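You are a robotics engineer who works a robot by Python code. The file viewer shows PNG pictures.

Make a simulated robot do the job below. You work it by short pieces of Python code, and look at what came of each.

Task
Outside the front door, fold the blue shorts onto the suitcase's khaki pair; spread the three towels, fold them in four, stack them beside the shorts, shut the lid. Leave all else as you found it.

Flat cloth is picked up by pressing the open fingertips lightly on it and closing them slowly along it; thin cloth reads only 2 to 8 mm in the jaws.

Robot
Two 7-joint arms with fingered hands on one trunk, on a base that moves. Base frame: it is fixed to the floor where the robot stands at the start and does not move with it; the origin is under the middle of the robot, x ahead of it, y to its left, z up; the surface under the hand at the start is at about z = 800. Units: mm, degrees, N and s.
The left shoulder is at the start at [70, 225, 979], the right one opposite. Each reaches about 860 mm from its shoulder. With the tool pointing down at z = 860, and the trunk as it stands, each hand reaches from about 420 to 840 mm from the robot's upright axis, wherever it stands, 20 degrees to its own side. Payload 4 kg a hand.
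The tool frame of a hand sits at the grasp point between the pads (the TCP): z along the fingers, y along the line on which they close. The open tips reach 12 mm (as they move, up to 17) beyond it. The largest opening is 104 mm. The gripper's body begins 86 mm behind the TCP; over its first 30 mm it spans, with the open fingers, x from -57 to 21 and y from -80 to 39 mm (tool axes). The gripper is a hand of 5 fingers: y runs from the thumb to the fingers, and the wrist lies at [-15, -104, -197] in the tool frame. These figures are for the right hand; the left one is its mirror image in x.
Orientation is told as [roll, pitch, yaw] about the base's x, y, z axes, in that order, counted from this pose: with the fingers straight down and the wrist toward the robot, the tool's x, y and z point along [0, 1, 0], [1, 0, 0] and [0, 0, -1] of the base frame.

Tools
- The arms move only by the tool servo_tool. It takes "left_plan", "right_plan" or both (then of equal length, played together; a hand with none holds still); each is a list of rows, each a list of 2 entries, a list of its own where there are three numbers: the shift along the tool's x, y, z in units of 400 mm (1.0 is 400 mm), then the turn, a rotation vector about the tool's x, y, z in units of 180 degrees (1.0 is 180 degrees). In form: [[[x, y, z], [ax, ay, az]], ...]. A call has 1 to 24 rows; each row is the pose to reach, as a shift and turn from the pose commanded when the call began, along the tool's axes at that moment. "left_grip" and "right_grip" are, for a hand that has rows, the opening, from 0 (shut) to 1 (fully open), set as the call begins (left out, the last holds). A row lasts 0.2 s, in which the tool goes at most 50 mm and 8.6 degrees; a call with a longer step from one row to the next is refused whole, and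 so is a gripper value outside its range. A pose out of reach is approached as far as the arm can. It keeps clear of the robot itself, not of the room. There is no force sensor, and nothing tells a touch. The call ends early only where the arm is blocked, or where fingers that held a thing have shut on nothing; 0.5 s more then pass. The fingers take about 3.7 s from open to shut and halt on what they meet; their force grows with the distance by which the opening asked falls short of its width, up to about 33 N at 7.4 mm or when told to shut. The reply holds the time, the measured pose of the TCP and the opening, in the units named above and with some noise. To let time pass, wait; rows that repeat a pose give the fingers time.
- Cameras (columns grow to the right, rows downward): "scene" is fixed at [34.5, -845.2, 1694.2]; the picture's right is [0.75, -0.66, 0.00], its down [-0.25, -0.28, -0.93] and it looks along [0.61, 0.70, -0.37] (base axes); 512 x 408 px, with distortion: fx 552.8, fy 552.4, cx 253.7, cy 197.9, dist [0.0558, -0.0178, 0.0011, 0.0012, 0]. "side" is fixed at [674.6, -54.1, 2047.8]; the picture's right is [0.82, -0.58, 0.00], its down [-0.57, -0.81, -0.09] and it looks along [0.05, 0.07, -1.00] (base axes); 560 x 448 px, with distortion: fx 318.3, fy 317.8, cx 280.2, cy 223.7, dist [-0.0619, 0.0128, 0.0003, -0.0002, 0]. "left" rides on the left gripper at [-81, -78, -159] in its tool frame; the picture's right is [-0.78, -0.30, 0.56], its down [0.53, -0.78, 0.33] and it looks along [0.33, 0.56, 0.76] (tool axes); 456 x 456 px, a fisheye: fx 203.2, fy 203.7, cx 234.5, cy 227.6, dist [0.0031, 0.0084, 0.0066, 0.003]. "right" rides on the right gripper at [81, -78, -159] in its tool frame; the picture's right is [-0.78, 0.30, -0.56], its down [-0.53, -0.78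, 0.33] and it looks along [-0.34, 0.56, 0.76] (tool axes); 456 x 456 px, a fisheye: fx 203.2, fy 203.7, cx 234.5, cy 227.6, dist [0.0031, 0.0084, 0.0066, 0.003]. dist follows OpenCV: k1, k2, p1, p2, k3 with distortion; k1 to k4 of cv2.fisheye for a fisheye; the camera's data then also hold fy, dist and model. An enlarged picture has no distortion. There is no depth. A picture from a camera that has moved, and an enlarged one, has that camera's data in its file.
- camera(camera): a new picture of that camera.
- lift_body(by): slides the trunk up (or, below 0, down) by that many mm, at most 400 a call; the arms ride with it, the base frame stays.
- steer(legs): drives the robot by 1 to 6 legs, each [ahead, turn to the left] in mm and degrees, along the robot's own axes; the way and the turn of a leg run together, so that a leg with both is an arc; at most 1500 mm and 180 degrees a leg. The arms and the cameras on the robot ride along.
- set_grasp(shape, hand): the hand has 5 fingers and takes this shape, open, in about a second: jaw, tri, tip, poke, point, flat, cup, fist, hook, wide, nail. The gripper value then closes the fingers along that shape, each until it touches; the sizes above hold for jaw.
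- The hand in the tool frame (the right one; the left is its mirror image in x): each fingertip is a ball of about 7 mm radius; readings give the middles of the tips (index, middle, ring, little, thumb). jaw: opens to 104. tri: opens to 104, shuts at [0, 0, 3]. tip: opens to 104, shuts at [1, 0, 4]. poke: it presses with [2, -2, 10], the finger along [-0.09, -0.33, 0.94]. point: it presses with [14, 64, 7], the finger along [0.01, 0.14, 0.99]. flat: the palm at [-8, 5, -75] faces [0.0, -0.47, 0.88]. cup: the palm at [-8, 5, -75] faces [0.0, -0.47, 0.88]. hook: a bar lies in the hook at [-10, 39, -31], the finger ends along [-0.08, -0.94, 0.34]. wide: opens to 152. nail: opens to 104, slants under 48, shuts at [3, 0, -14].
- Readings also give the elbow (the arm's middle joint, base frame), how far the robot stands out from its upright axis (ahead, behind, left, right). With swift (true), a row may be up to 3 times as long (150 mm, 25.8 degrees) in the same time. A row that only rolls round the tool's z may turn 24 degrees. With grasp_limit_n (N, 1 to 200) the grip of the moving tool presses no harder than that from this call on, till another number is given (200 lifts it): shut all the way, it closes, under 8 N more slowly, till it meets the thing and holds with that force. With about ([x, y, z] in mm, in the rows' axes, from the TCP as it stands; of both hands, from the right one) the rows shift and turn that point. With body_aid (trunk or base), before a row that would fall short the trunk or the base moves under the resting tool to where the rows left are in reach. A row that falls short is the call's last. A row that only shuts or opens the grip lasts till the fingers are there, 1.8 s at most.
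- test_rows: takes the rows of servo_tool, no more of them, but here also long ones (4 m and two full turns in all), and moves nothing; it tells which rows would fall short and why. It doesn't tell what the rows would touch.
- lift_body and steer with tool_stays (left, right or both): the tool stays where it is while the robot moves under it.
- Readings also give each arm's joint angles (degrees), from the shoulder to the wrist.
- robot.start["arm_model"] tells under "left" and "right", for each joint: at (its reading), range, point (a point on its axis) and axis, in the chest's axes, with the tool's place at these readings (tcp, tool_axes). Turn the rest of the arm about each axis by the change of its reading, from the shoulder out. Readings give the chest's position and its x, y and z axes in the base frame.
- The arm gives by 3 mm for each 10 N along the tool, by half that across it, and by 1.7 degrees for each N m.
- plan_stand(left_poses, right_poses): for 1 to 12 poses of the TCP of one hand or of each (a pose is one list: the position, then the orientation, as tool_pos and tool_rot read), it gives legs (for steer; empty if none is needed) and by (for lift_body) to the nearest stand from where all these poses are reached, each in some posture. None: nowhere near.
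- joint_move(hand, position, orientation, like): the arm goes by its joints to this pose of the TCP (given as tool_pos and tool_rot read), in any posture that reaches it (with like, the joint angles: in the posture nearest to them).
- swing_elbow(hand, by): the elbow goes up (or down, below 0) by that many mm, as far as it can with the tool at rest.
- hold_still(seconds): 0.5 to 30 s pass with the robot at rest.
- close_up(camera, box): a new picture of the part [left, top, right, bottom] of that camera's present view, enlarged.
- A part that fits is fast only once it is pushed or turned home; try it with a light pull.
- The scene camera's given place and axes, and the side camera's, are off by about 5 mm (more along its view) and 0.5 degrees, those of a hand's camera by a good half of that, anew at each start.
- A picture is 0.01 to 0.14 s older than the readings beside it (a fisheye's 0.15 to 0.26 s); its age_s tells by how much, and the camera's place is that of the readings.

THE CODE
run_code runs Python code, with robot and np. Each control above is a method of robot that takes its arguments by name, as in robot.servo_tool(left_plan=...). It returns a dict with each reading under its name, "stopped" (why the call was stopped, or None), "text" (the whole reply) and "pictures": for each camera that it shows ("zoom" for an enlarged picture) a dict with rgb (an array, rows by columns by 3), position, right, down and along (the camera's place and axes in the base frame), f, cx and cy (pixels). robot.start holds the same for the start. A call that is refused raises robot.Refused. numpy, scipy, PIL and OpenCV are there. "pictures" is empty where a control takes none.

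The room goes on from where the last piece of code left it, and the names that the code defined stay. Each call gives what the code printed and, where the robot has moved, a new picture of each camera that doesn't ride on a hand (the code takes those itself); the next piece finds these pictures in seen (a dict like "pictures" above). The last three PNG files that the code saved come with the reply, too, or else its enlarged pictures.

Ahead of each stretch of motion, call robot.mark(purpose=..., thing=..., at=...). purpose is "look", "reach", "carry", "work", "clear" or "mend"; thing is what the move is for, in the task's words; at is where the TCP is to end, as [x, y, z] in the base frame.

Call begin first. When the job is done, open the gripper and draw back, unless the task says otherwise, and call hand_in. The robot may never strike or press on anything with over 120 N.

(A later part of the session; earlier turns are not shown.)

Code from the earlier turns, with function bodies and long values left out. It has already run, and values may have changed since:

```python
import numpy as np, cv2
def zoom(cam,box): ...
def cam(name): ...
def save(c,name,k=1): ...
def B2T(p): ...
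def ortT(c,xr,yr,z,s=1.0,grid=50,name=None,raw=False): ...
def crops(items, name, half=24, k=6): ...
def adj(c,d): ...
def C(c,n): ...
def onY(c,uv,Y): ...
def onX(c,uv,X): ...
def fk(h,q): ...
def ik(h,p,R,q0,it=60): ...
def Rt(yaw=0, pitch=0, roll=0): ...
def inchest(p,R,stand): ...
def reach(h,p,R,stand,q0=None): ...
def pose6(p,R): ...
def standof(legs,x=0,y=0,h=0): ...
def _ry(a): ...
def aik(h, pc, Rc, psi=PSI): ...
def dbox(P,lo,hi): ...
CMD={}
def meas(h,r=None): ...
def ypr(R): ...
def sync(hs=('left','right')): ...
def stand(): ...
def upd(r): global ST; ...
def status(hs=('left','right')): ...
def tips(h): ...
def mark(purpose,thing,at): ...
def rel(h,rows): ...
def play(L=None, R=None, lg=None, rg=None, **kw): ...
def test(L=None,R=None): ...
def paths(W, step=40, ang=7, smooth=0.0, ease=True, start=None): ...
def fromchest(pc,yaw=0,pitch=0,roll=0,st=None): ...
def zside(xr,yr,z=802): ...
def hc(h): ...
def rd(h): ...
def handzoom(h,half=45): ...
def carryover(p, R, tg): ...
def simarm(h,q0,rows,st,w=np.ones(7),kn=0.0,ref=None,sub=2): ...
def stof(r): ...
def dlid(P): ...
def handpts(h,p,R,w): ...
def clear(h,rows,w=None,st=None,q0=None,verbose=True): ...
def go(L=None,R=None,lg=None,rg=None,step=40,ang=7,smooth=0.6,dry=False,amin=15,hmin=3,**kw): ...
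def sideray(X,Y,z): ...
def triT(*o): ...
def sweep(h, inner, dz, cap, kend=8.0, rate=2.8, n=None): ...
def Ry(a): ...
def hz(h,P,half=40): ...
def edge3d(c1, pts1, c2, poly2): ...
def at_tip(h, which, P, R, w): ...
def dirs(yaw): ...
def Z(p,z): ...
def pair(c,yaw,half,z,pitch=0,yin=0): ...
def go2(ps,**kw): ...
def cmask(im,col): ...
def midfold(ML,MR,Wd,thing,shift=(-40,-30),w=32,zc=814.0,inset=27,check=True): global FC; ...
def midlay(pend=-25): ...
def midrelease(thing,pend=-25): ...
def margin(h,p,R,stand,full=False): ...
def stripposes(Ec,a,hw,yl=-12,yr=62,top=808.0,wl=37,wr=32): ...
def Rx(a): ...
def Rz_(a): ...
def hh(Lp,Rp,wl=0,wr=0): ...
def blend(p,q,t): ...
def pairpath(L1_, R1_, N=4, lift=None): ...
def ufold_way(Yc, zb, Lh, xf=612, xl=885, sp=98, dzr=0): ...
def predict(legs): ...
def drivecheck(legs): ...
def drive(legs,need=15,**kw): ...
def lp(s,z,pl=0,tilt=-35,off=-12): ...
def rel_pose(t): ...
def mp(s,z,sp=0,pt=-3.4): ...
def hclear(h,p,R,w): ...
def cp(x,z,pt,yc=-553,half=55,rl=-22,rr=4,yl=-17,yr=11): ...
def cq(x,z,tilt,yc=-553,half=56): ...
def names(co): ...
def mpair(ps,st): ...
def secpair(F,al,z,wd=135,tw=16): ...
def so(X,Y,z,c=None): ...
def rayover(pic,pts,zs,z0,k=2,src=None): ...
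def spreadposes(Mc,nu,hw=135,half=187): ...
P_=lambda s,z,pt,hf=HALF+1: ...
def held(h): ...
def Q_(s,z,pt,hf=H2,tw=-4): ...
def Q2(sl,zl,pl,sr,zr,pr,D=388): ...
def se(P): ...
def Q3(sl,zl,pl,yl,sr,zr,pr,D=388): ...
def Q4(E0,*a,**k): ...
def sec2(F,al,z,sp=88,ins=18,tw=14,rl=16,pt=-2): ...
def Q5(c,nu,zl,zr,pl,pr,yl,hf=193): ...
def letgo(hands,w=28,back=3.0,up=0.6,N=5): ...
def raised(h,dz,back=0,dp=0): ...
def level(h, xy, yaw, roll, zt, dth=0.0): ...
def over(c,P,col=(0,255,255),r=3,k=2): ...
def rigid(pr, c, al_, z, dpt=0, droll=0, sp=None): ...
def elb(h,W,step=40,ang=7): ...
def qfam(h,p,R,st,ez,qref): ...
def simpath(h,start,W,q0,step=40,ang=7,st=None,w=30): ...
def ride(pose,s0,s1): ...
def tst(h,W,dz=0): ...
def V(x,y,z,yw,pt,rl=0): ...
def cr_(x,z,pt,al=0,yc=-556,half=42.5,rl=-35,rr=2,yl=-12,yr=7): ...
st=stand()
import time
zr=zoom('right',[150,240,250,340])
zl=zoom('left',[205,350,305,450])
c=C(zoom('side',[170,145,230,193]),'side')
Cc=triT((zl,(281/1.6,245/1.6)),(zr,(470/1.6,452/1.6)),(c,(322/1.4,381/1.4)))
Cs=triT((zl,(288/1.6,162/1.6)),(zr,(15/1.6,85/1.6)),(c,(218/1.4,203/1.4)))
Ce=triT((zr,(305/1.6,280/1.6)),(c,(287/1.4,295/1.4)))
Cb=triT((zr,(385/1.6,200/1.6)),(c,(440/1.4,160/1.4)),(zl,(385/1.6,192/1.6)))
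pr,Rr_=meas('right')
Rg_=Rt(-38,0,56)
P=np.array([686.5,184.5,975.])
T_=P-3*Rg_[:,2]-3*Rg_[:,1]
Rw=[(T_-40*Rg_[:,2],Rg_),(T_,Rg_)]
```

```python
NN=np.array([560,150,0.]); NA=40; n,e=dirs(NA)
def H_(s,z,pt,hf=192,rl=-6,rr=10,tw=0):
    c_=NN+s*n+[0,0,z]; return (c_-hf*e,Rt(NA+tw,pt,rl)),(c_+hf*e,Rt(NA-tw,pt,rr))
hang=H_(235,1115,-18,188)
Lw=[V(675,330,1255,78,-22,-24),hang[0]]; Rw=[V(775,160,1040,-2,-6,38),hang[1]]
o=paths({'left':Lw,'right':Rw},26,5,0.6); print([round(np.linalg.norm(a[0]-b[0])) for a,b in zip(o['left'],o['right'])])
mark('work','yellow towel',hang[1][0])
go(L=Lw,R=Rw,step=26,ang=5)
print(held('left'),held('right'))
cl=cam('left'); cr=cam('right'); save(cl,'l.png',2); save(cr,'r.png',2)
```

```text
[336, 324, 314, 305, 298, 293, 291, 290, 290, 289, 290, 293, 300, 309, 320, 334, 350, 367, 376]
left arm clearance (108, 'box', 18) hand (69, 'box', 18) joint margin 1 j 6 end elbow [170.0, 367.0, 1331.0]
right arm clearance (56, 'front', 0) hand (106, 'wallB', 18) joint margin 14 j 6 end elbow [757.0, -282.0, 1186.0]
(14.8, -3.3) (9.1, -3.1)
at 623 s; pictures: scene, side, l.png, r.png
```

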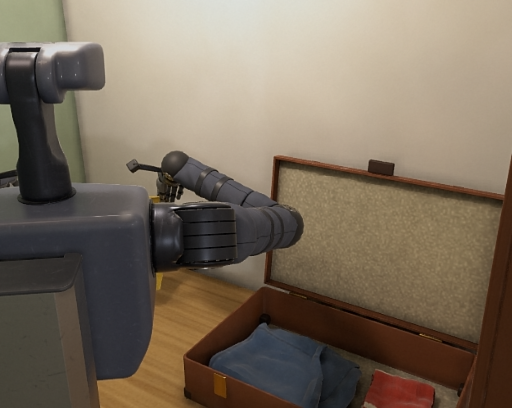

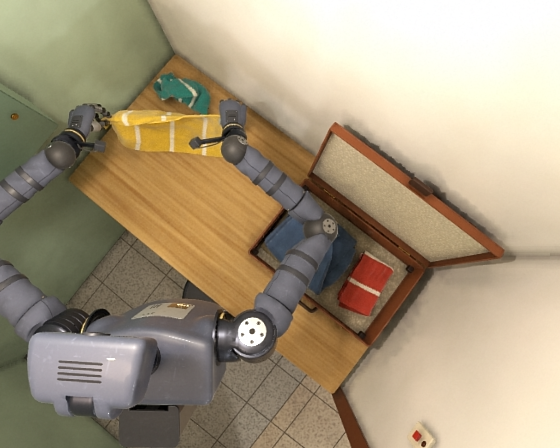

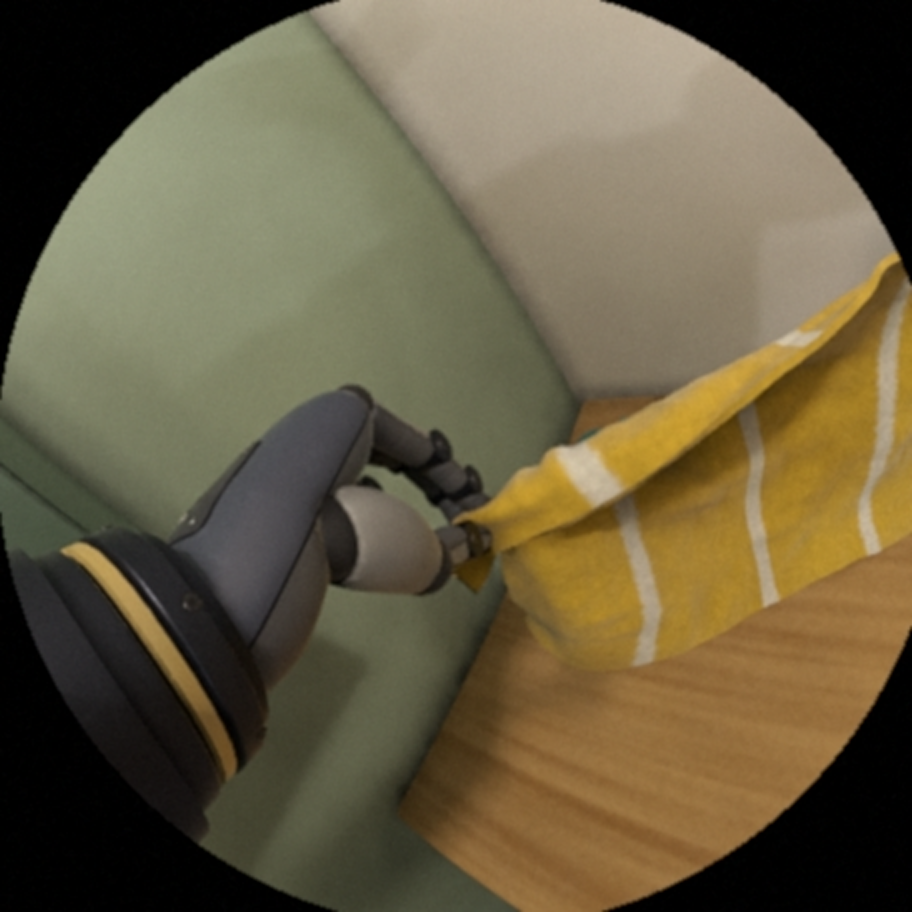

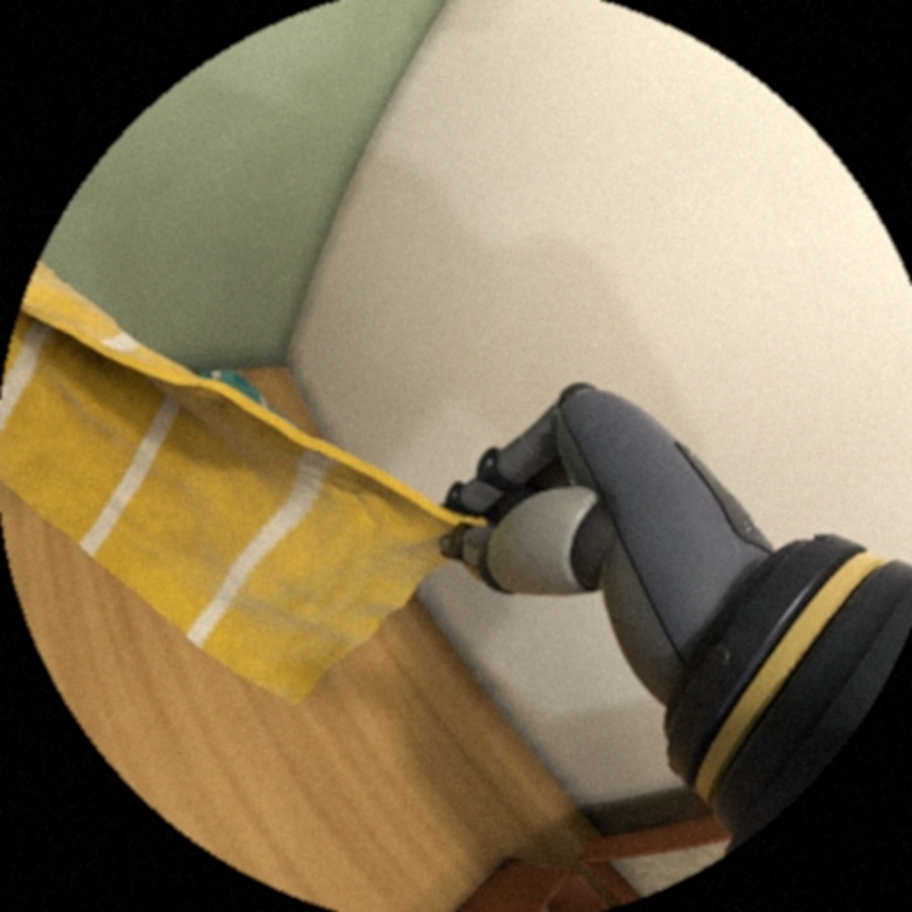

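```python
lay=[H_(262,1066,-22,191),H_(232,1030,-24,192),H_(150,962,-20,192),H_(62,893,-14,192),H_(-14,852,-6,192),H_(-6,826,2,192,rr=6)]
mark('work','yellow towel',lay[-1][1][0])
go2(lay,step=[22,16,24,24,22,10],ang=5)
print(held('left'),held('right'))
c=zside((380,960),(-80,520),805); ortT(c,(380,960),(-80,520),805,s=1.5,name='a.png')
save(cam('left'),'l.png',2); save(cam('right'),'r.png',2)
```

```text
left arm clearance (98, 'box', 2) hand (50, 'table', 22) joint margin 26 j 4 end elbow [110.0, 354.0, 1216.0]
right arm clearance (67, 'cleft', 22) hand (49, 'cleft', 19) joint margin 27 j 4 end elbow [678.0, -393.0, 1077.0]
(14.8, -3.3) (8.1, -2.1)
at 628 s; pictures: scene, side, a.png, l.png, r.png
```

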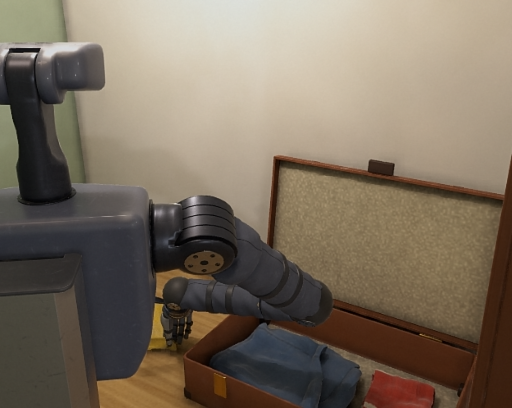

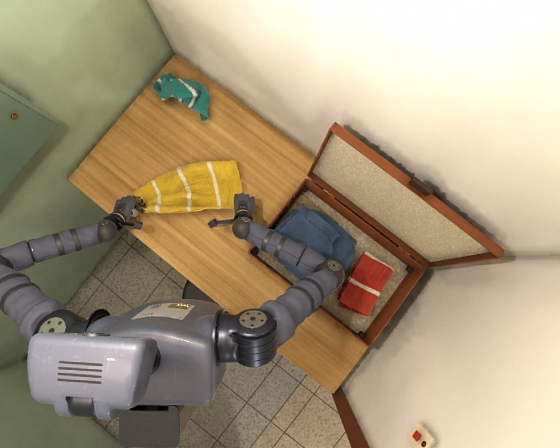

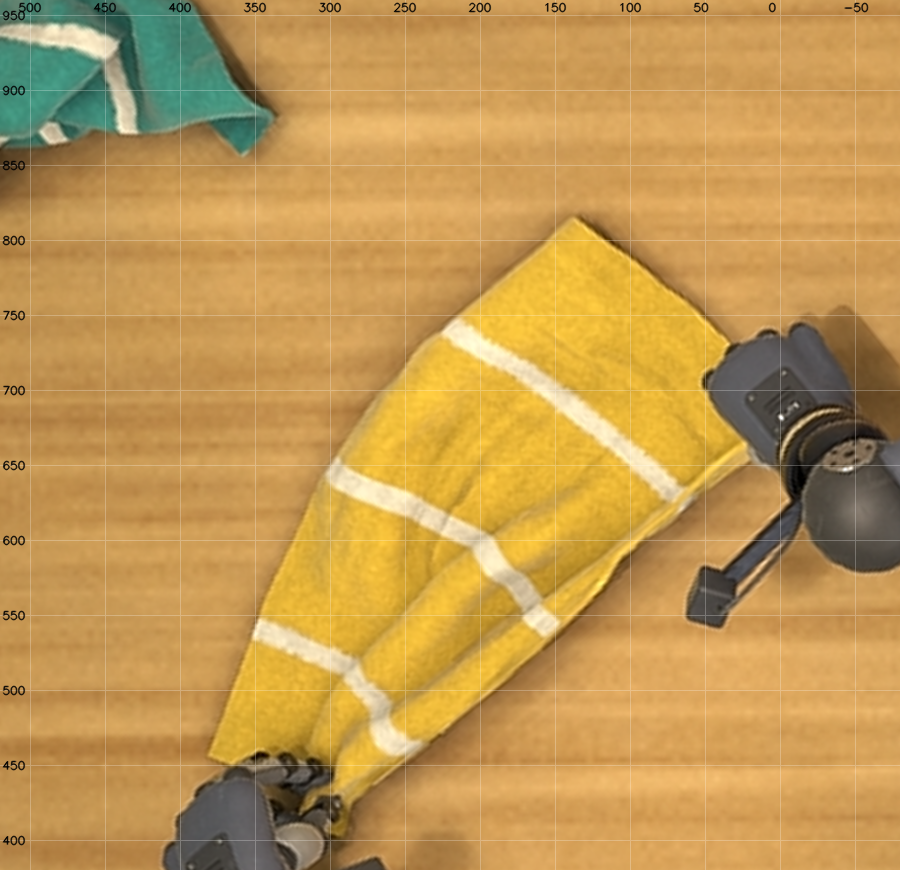

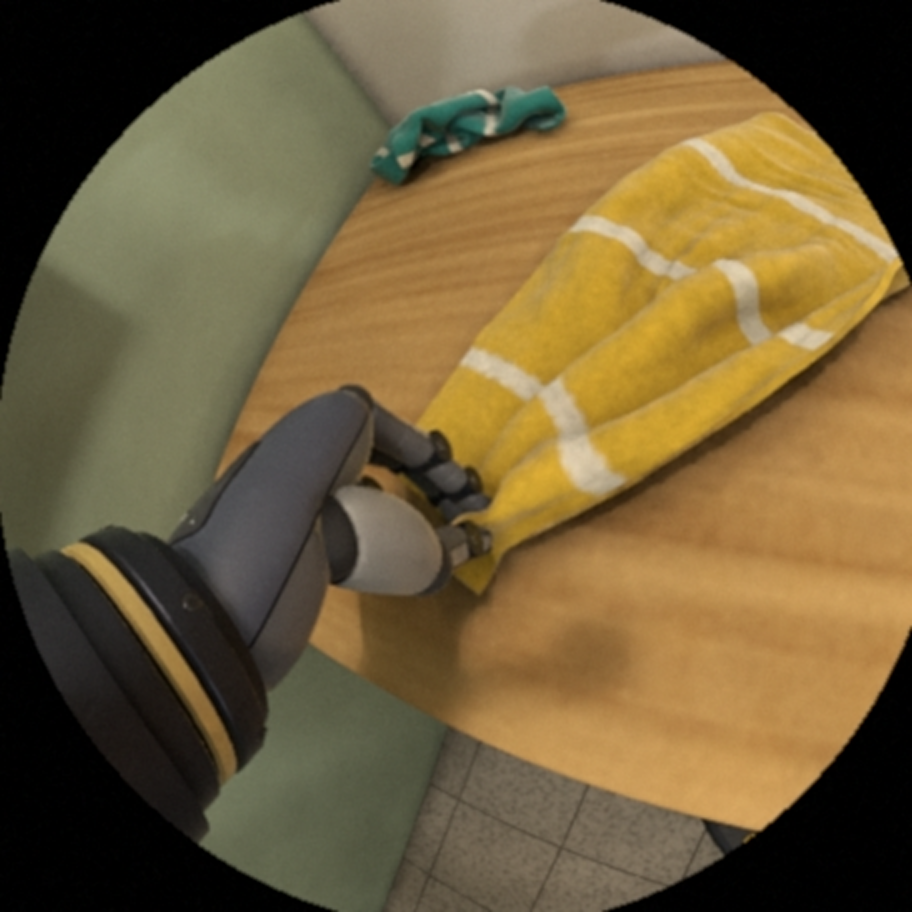

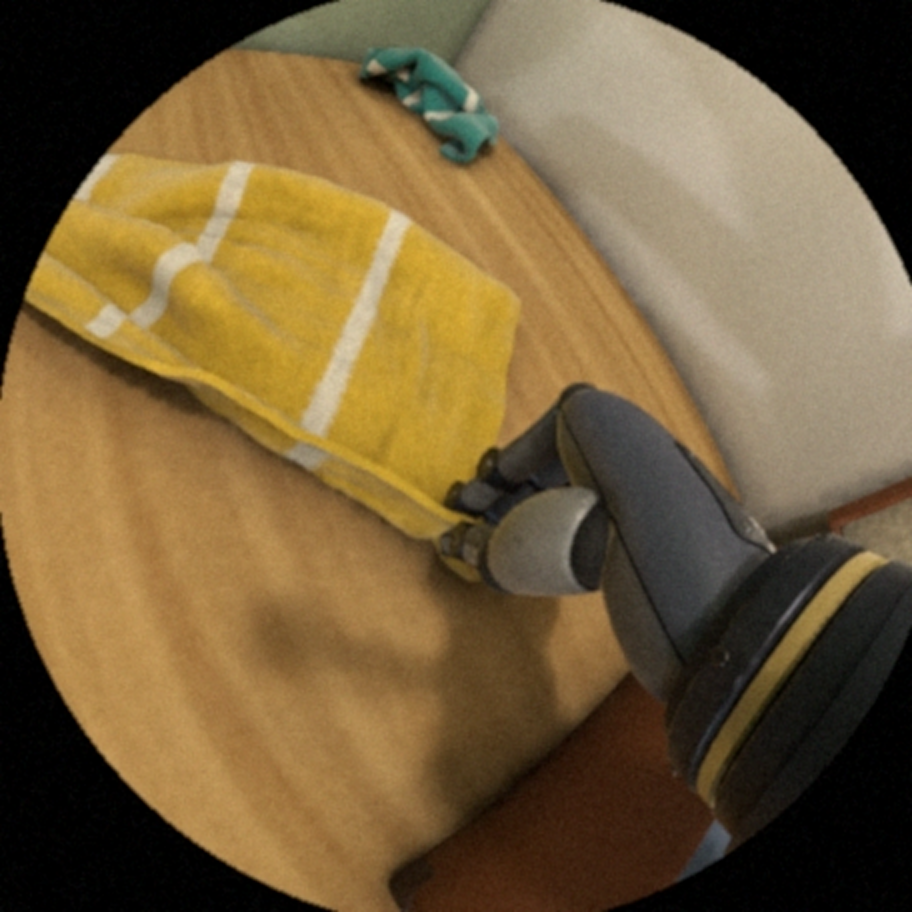

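```python
up=[H_(10,880,-4),H_(5,990,-8),H_(-30,1088,-8)]
rev=[H_(-22,1052,2),H_(25,1008,6),H_(115,928,8),H_(190,866,8),H_(228,826,8,rr=6)]
go2(up+rev,step=26,ang=5,dry=True)
mark('mend','yellow towel',rev[-1][1][0])
go2(up,step=[16,26,26],ang=5)
print(held('left'),held('right'))
time.sleep(1.5)
save(cam('left'),'l.png',2); save(cam('right'),'r.png',2); save(zside((380,720),(-60,360),900),'a.png',1.5)
```

```text
left arm clearance (97, 'box', 24) hand (46, 'table', 26) joint margin 0 j 4 end elbow [280.0, 328.0, 1192.0]
right arm clearance (75, 'cleft', 0) hand (46, 'table', 26) joint margin 0 j 4 end elbow [695.0, -200.0, 1110.0]
left hand would fall short: row 10 (row 10: joint 4 at its end (1 is at the shoulder); short by 10.0 mm and 0.0 degrees; another posture of the arm reaches the last pose; with body_aid the robot looks for a place from which the rows are in reach)
right hand would fall short: row 10 (row 10: joint 4 at its end (1 is at the shoulder); short by 5.0 mm and 0.0 degrees; another posture of the arm reaches the last pose; with body_aid the robot looks for a place from which the rows are in reach)
left fingertips at the last pose, as now bent (base frame): [[478.0, 598.0, 822.0], [468.0, 607.0, 818.0], [444.0, 611.0, 822.0], [432.0, 623.0, 833.0], [465.0, 592.0, 825.0]]
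right fingertips at the last pose, as now bent (base frame): [[781.0, 388.0, 820.0], [795.0, 375.0, 818.0], [806.0, 363.0, 822.0], [822.0, 357.0, 832.0], [783.0, 377.0, 822.0]]
NOT OK 27 rows
left arm clearance (124, 'box', 1) hand (57, 'table', 0) joint margin 0 j 4 end elbow [-0.0, 326.0, 1297.0]
right arm clearance (72, 'cleft', 0) hand (57, 'table', 0) joint margin 0 j 4 end elbow [732.0, -392.0, 1153.0]
left hand would fall short: row 12, 13 (row 12: joint 4 at its end (1 is at the shoulder); short by 9.0 mm and 0.0 degrees; the last pose is in reach with the trunk moved by 50.0 mm; with body_aid the robot looks for a place from which the rows are in reach)
right hand would fall short: row 13 (row 13: joint 4 at its end (1 is at the shoulder); short by 14.0 mm and 0.0 degrees; the last pose is in reach with the trunk moved by 50.0 mm; with body_aid the robot looks for a place from which the rows are in reach)
left fingertips at the last pose, as now bent (base frame): [[334.0, 385.0, 1087.0], [324.0, 395.0, 1084.0], [300.0, 399.0, 1085.0], [287.0, 408.0, 1096.0], [320.0, 379.0, 1086.0]]
right fingertips at the last pose, as now bent (base frame): [[636.0, 177.0, 1085.0], [650.0, 164.0, 1081.0], [661.0, 152.0, 1083.0], [676.0, 143.0, 1092.0], [638.0, 165.0, 1084.0]]
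Traceback (most recent call last):
  File "code261", line 6, in <module>
    go2(up,step=[16,26,26],ang=5)
    ~~~^^^^^^^^^^^^^^^^^^^^^^^^^^
  File "code74", line 4, in go2
    def go2(ps,**kw): return go(L=[p[0] for p in ps],R=[p[1] for p in ps],**kw)
                             ~~^^^^^^^^^^^^^^^^^^^^^^^^^^^^^^^^^^^^^^^^^^^^^^^^
  File "code33", line 38, in go
    if not ok: raise RuntimeError('move not made: check failed')
               ^^^^^^^^^^^^^^^^^^^^^^^^^^^^^^^^^^^^^^^^^^^^^^^^^
RuntimeError: move not made: check failed
at 628 s; pictures: scene, side
```

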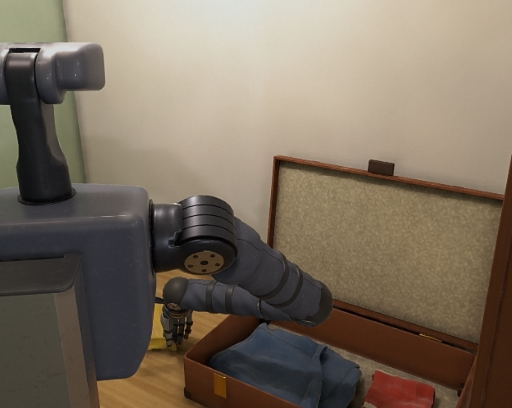

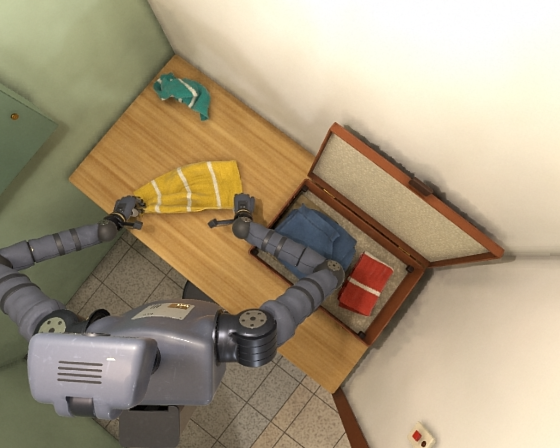

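```python
up=[H_(14,880,-2),H_(18,990,0),H_(10,1085,4)]
rev=[H_(16,1052,8),H_(60,1008,8),H_(145,928,8),H_(220,866,8),H_(262,826,8,rr=6)]
print([round(mpair([q],stand())) for q in up+rev])
if go2(up+rev,step=26,ang=5,dry=True):
    go2(up,step=[16,26,26],ang=5)
    print(held('left'),held('right'))
    time.sleep(1.5)
    save(cam('left'),'l.png',2); save(cam('right'),'r.png',2); save(zside((380,720),(-60,360),900),'a.png',1.5)
```

```text
[26, 16, 13, 17, 28, 37, 29, 6]
left arm clearance (85, 'box', 22) hand (46, 'table', 25) joint margin 13 j 4 end elbow [319.0, 302.0, 1177.0]
right arm clearance (76, 'cleft', 0) hand (46, 'table', 25) joint margin 14 j 4 end elbow [682.0, -148.0, 1133.0]
ok 26 rows
left arm clearance (122, 'box', 5) hand (57, 'table', 0) joint margin 13 j 4 end elbow [52.0, 349.0, 1315.0]
right arm clearance (72, 'cleft', 0) hand (57, 'table', 0) joint margin 13 j 4 end elbow [746.0, -359.0, 1167.0]
(14.8, -3.3) (8.1, -2.1)
at 633 s; pictures: scene, side, l.png, r.png, a.png
```

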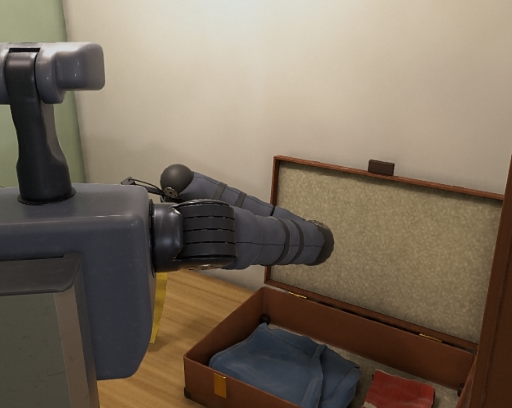

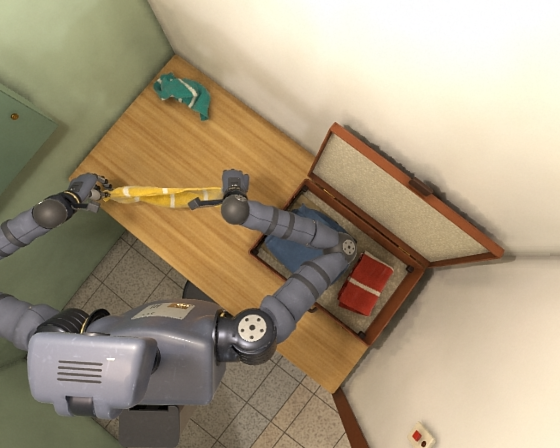

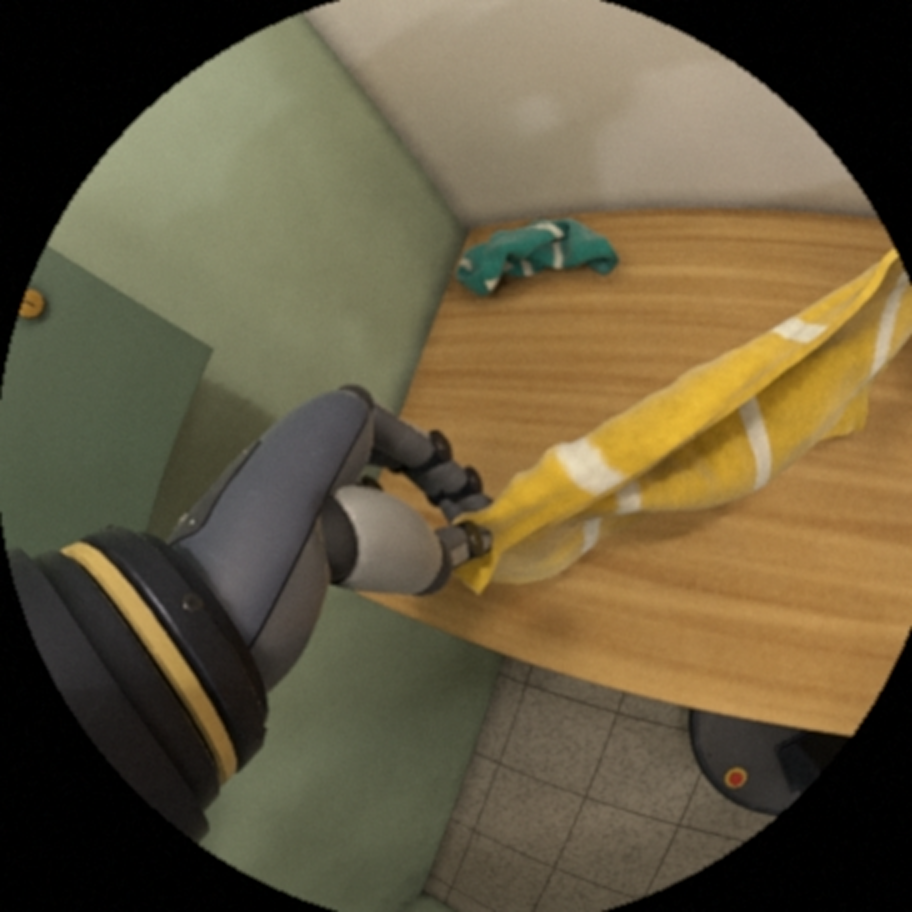

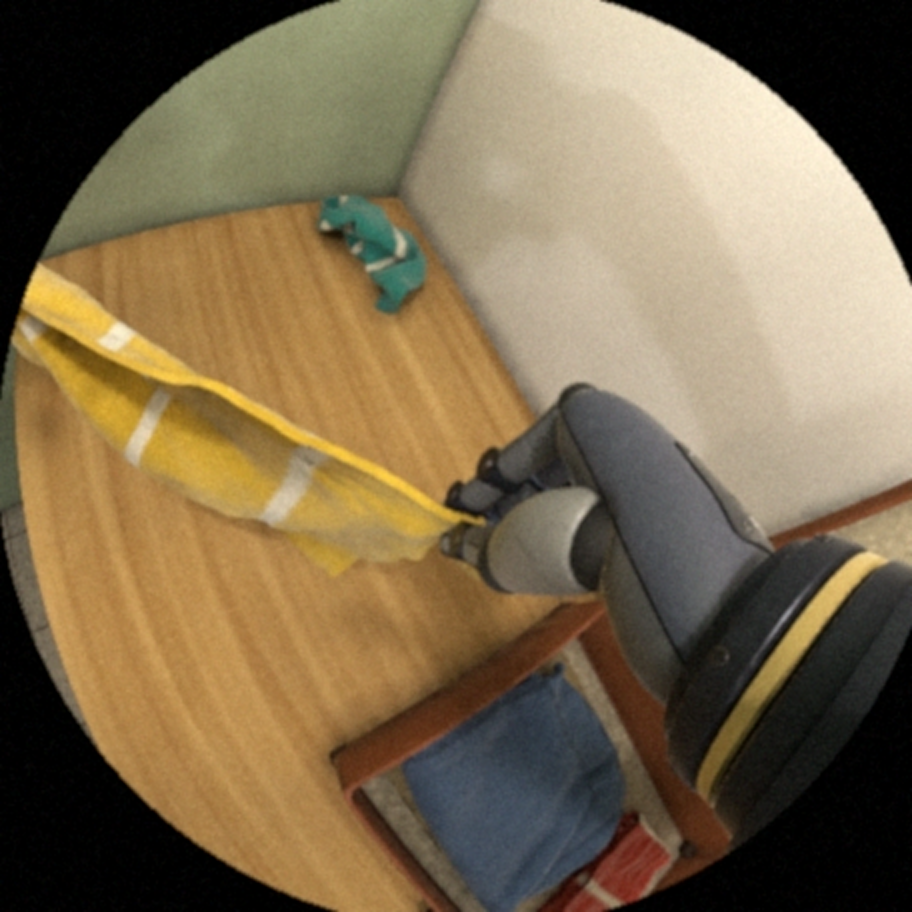

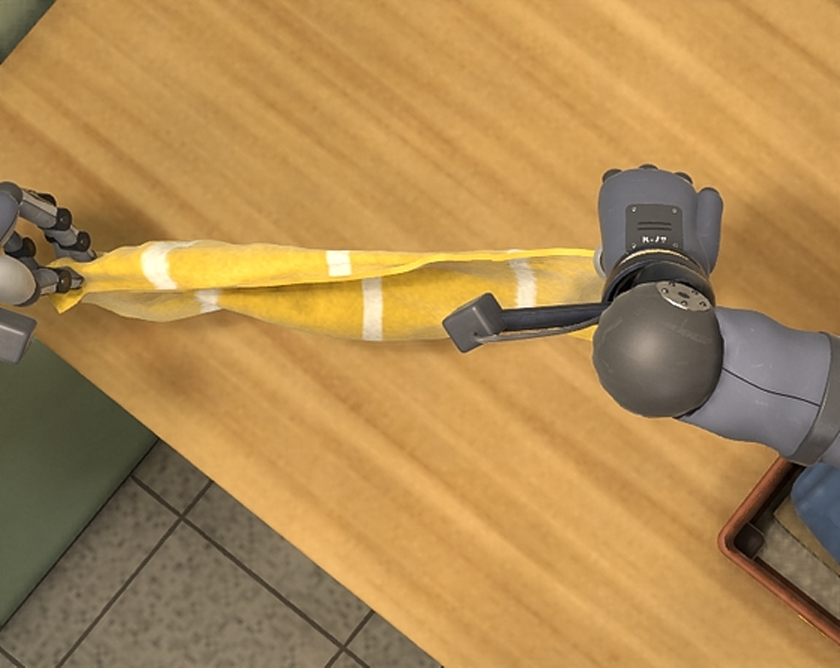

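```python
cl=cam('left'); cr=cam('right'); c=zside((380,720),(-60,360),900)
def sn(P):
    P=P[0] if isinstance(P,tuple) else P; d=P-NN; return np.round([d@n,d@e,P[2]]).tolist()
r=triT((cl,(862/2,430/2)),(cr,(335/2,575/2))); print('D',sn(r),r[1])
r=triT((cl,(762/2,485/2)),(cr,(133/2,463/2)),(c,(372/1.5,339/1.5))); print('belly',sn(r),r[1])
r=triT((cl,(750/2,405/2)),(cr,(163/2,392/2)),(c,(373/1.5,280/1.5))); print('top mid',sn(r),r[1])
r=triT((cl,(810/2,337/2)),(cr,(110/2,347/2)),(c,(341/1.5,275/1.5))); print('flap mid',sn(r),r[1])
r=triT((cl,(588/2,550/2)),(c,(205/1.5,311/1.5))); print('left stripe low',sn(r),r[1])
save(zoom('left',[220,190,380,350]),'l.png',1.8)
save(C(zoom('scene',[110,240,230,360]),'scene'),'a.png',1.4)
```

```text
D [-15.0, 154.0, 834.0] [10.5 10.5]
belly [-24.0, -28.0, 963.0] [0.6 0.5 1.1]
top mid [19.0, -16.0, 1005.0] [1.4 4.6 4.4]
flap mid [1.0, -7.0, 1092.0] [0.9 1.4 1.5]
left stripe low [4.0, -163.0, 948.0] [1. 1.]
at 634 s; pictures: l.png, a.png
```

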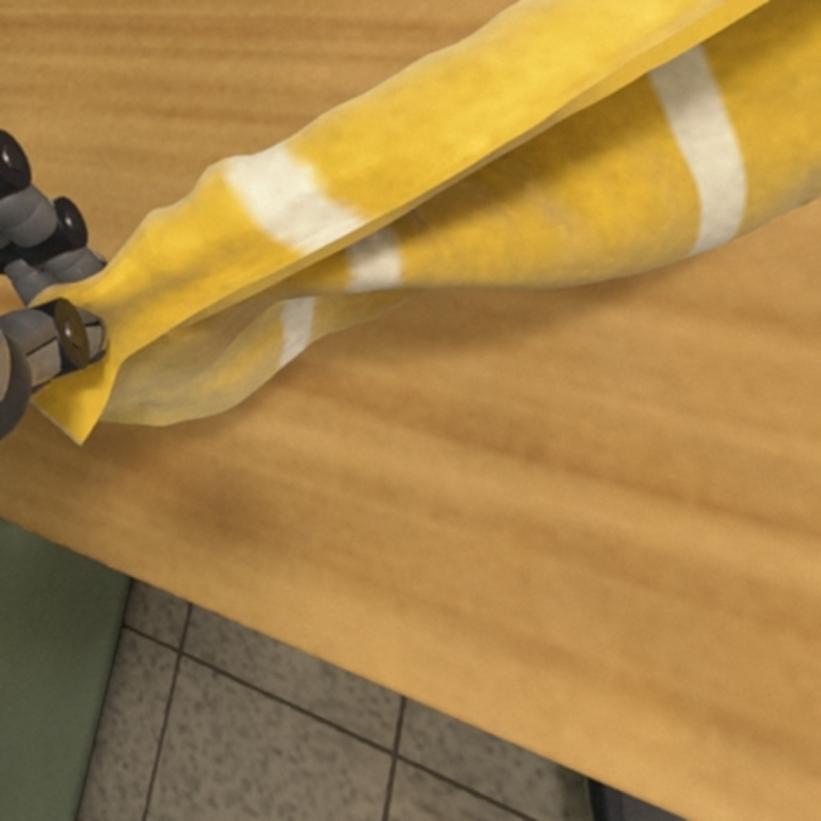

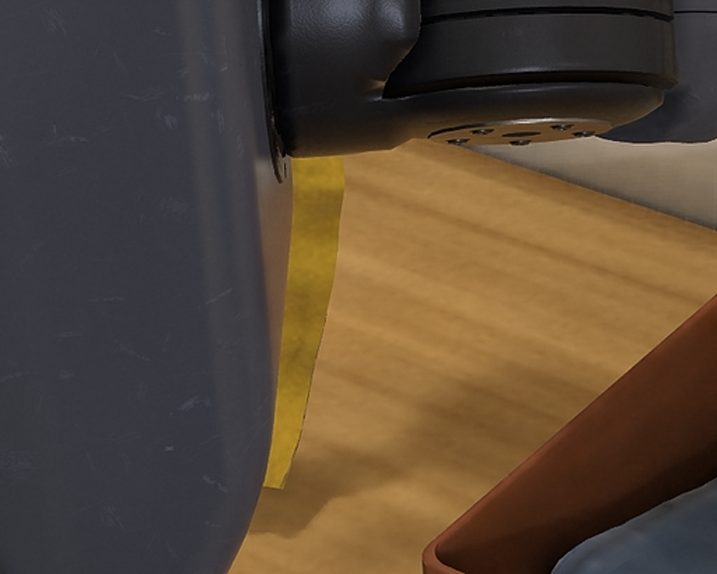

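```python
rev1=[H_(24,1056,8),H_(75,1020,8),H_(150,958,8)]
go2(rev1,step=[16,24,28],ang=5)
print(held('left'),held('right'))
c=zside((380,900),(-80,480),850); save(c,'a.png',1.6)
save(cam('left'),'l.png',2); save(cam('right'),'r.png',2)
```

```text
left arm clearance (106, 'box', 9) hand (109, 'box', 9) joint margin 14 j 4 end elbow [184.0, 368.0, 1286.0]
right arm clearance (152, 'lid', 9) hand (148, 'wallB', 9) joint margin 15 j 4 end elbow [733.0, -295.0, 1133.0]
(14.8, -3.3) (8.1, -2.1)
at 638 s; pictures: scene, side, a.png, l.png, r.png
```

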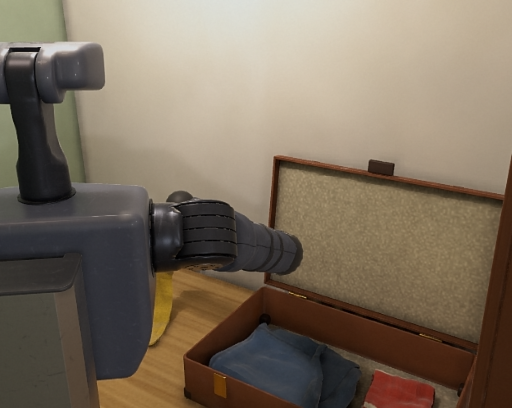

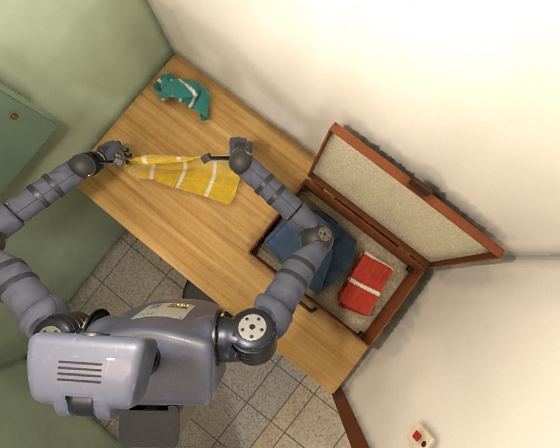

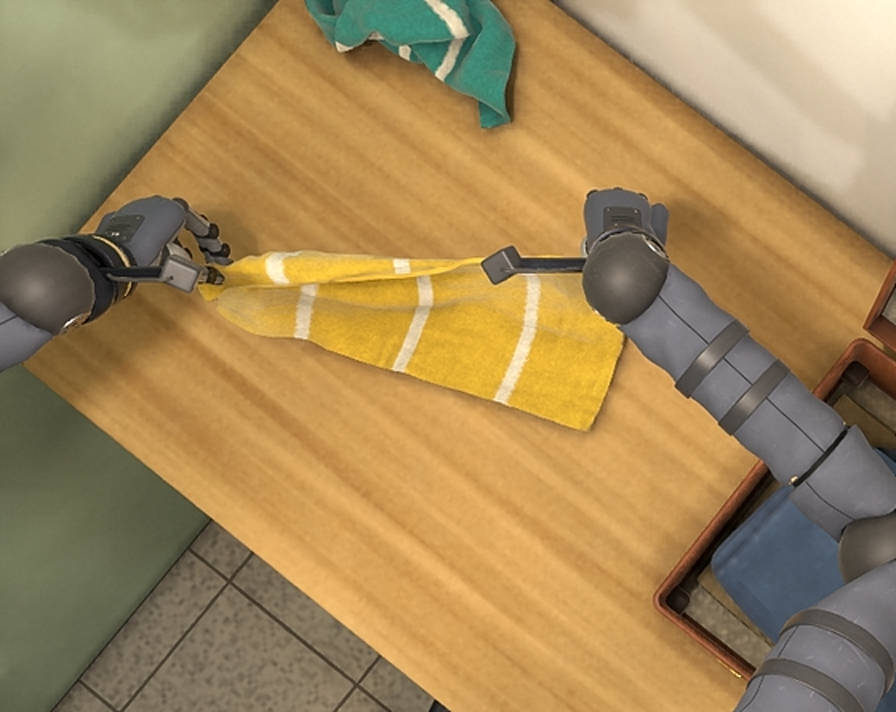

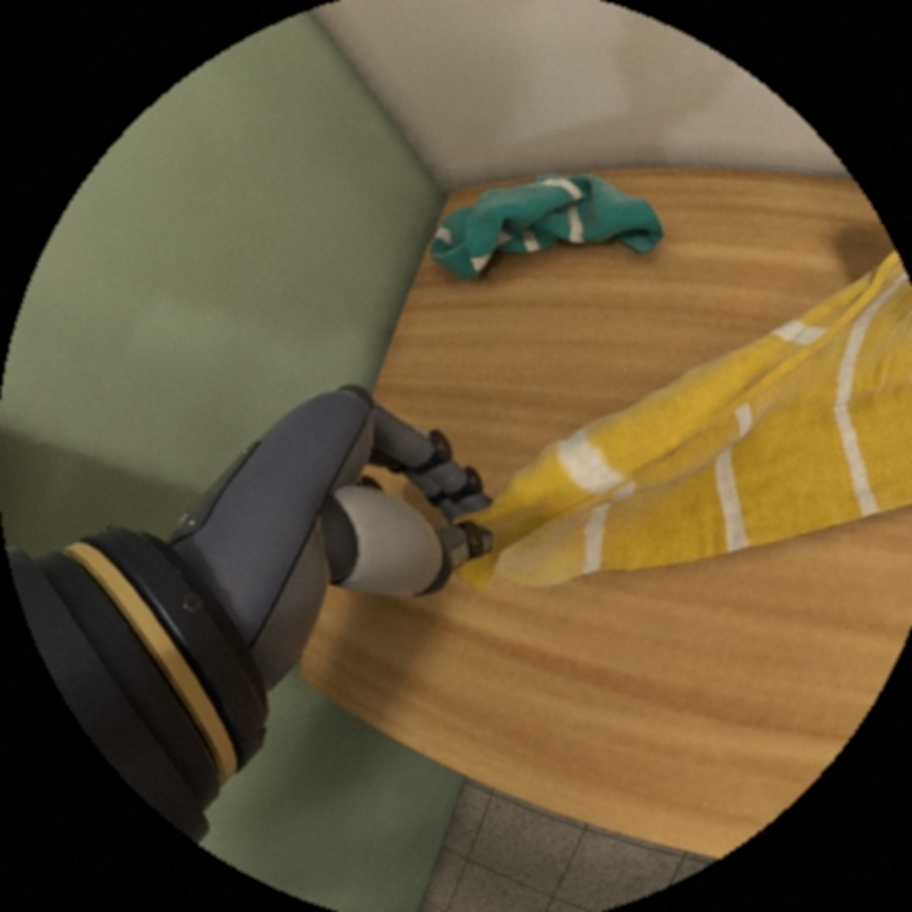

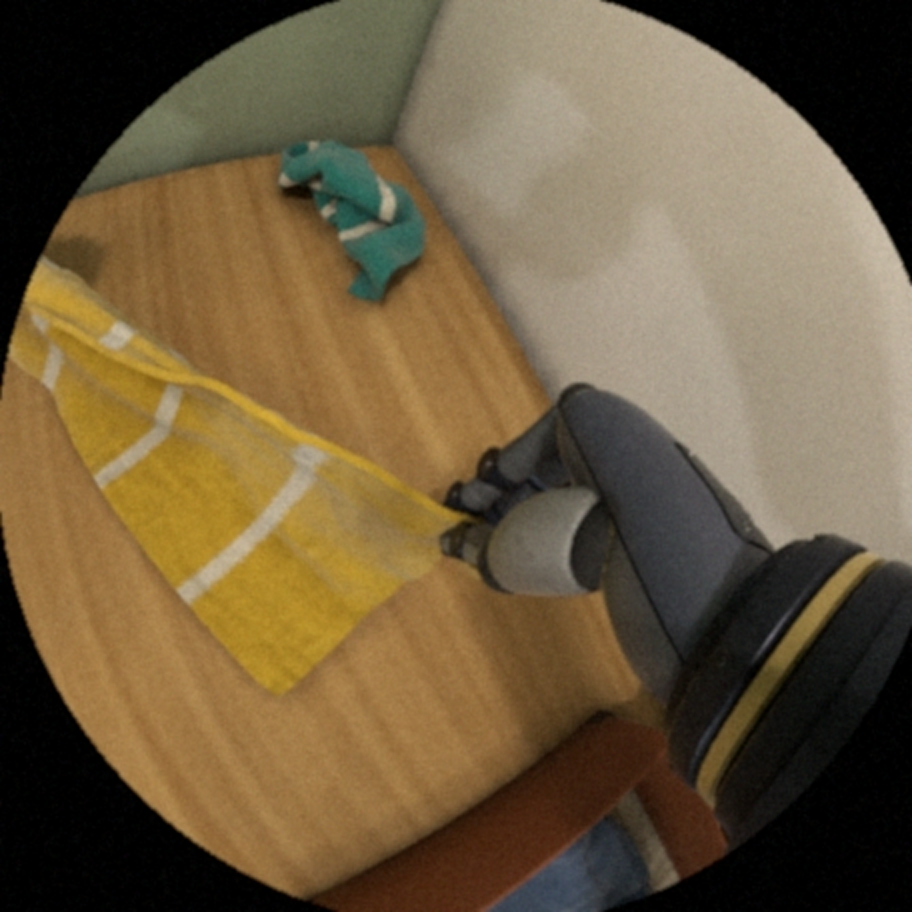

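```python
P=CMD['left'][0]; save(zside((P[0]-70,P[0]+70),(P[1]-90,P[1]+50),P[2]),'a.png',1.6)
save(zoom('left',[205,215,325,335]),'l.png',1.8)
print(rd('left'))
c=zside((380,900),(-80,480),850); cl=cam('left'); cr=cam('right')
for nm,a_,b_,c_ in (('D',(588,431),None,(280,695)),('rs',(502,402),(870,514),(184,599)),('ms',(400,371),(738,548),(101,487)),('ls',(301,338),(592,572),(50,388))):
    o=[(c,(a_[0]/1.6,a_[1]/1.6)),(cr,(c_[0]/2,c_[1]/2))]+([(cl,(b_[0]/2,b_[1]/2))] if b_ else []); r=triT(*o); print(nm,sn(r),r[1])
```

```text
l cmdz 958.0 err [0.5, -0.2, 1.0] rot [-0.1, -0.2, 0.1] w 0.0 tipz [3.9, 5.8, 1.1, -11.8, 1.9] tipy [10.1, 11.5, -3.3]
D [6.0, 151.0, 814.0] [1.2 1.2]
rs [40.0, 54.0, 812.0] [2.9 2.7 1.2]
ms [77.0, -58.0, 812.0] [1.6 2.3 1.5]
ls [118.0, -167.0, 813.0] [0.7 0.9 0.6]
at 638 s; pictures: a.png, l.png
```

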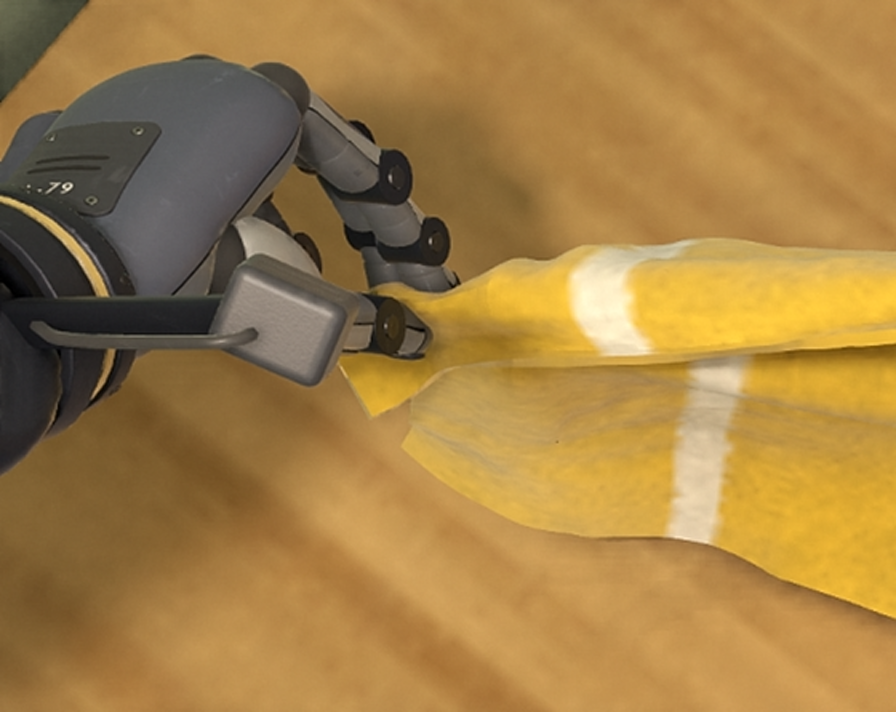

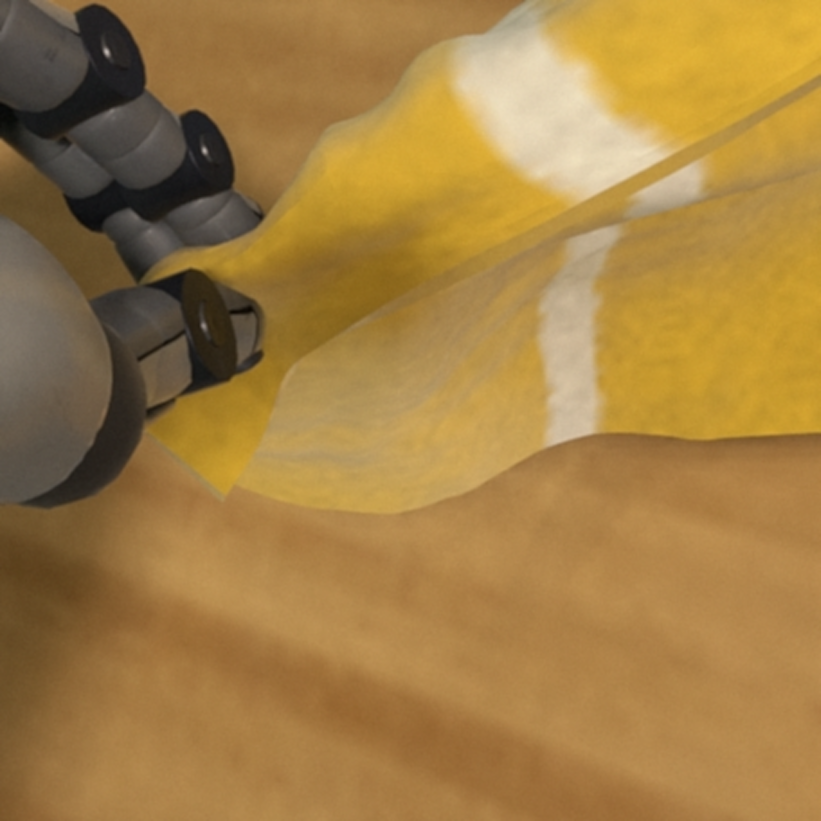

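```python
st=stand()
Rw=[V(790,115,1080,60,-10,12),V(745,150,1230,90,-22,18),V(715,175,1335,112,-26,22)]
pL,RL_=CMD['left']
Lw=[(pL-25*e+[0,0,25],RL_),V(540,385,1010,62,-2,-28),V(590,320,1010,92,0,-52)]
print([round(margin('right',*w,st)) for w in Rw],[round(margin('left',*w,st)) for w in Lw])
go(L=Lw,R=Rw,lg=52,step=30,ang=6,dry=True)
```

```text
[41, 48, 34] [29, 34, 26]
left arm clearance (89, 'box', 4) hand (83, 'box', 4) joint margin 14 j 7 end elbow [160.0, 349.0, 1186.0]
right arm clearance (109, 'wallB', 17) hand (149, 'wallB', 0) joint margin 31 j 6 end elbow [751.0, -184.0, 1274.0]
ok 18 rows
at 638 s; pictures: scene, side
```

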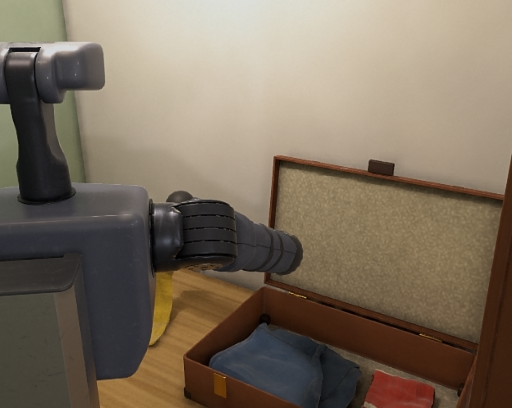

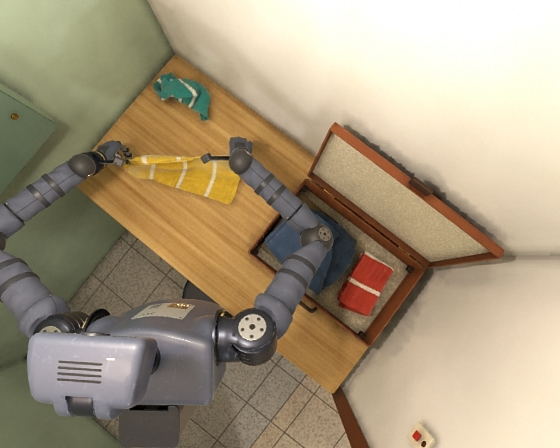

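```python
Rw=[V(785,110,1090,60,-10,12),V(750,135,1235,88,-22,18),V(725,160,1335,110,-26,22)]
Lw=[V(560,375,1010,55,2,-18),V(615,290,1010,80,0,-38),V(665,195,985,100,0,-54)]
o=paths({'left':Lw,'right':Rw},28,5,0.6); print([round(np.linalg.norm(a[0]-b[0])) for a,b in zip(o['left'],o['right'])])
mark('mend','yellow towel',Lw[-1][0])
go(L=Lw,R=Rw,step=28,ang=5)
pL,RL_=CMD['left']
play(L=[(pL,RL_)]*3+[(pL-15*i*RL_[:,2],RL_) for i in range(1,6)],lg=52)
time.sleep(2.5)
cl=cam('left'); save(cl,'l.png',2); save(cam('right'),'r.png',2); c=C(zoom('side',[140,105,260,201]),'side'); save(c,'a.png',1.7); print(held('right'))
```

```text
[381, 375, 369, 364, 360, 353, 340, 327, 317, 310, 305, 304, 305, 310, 319, 331, 348, 357]
left arm clearance (109, 'box', 0) hand (108, 'box', 1) joint margin 4 j 7 end elbow [306.0, 286.0, 1133.0]
right arm clearance (104, 'wallB', 17) hand (150, 'wallB', 0) joint margin 31 j 6 end elbow [757.0, -200.0, 1269.0]
(6.7, -1.7)
at 648 s; pictures: scene, side, l.png, r.png, a.png
```

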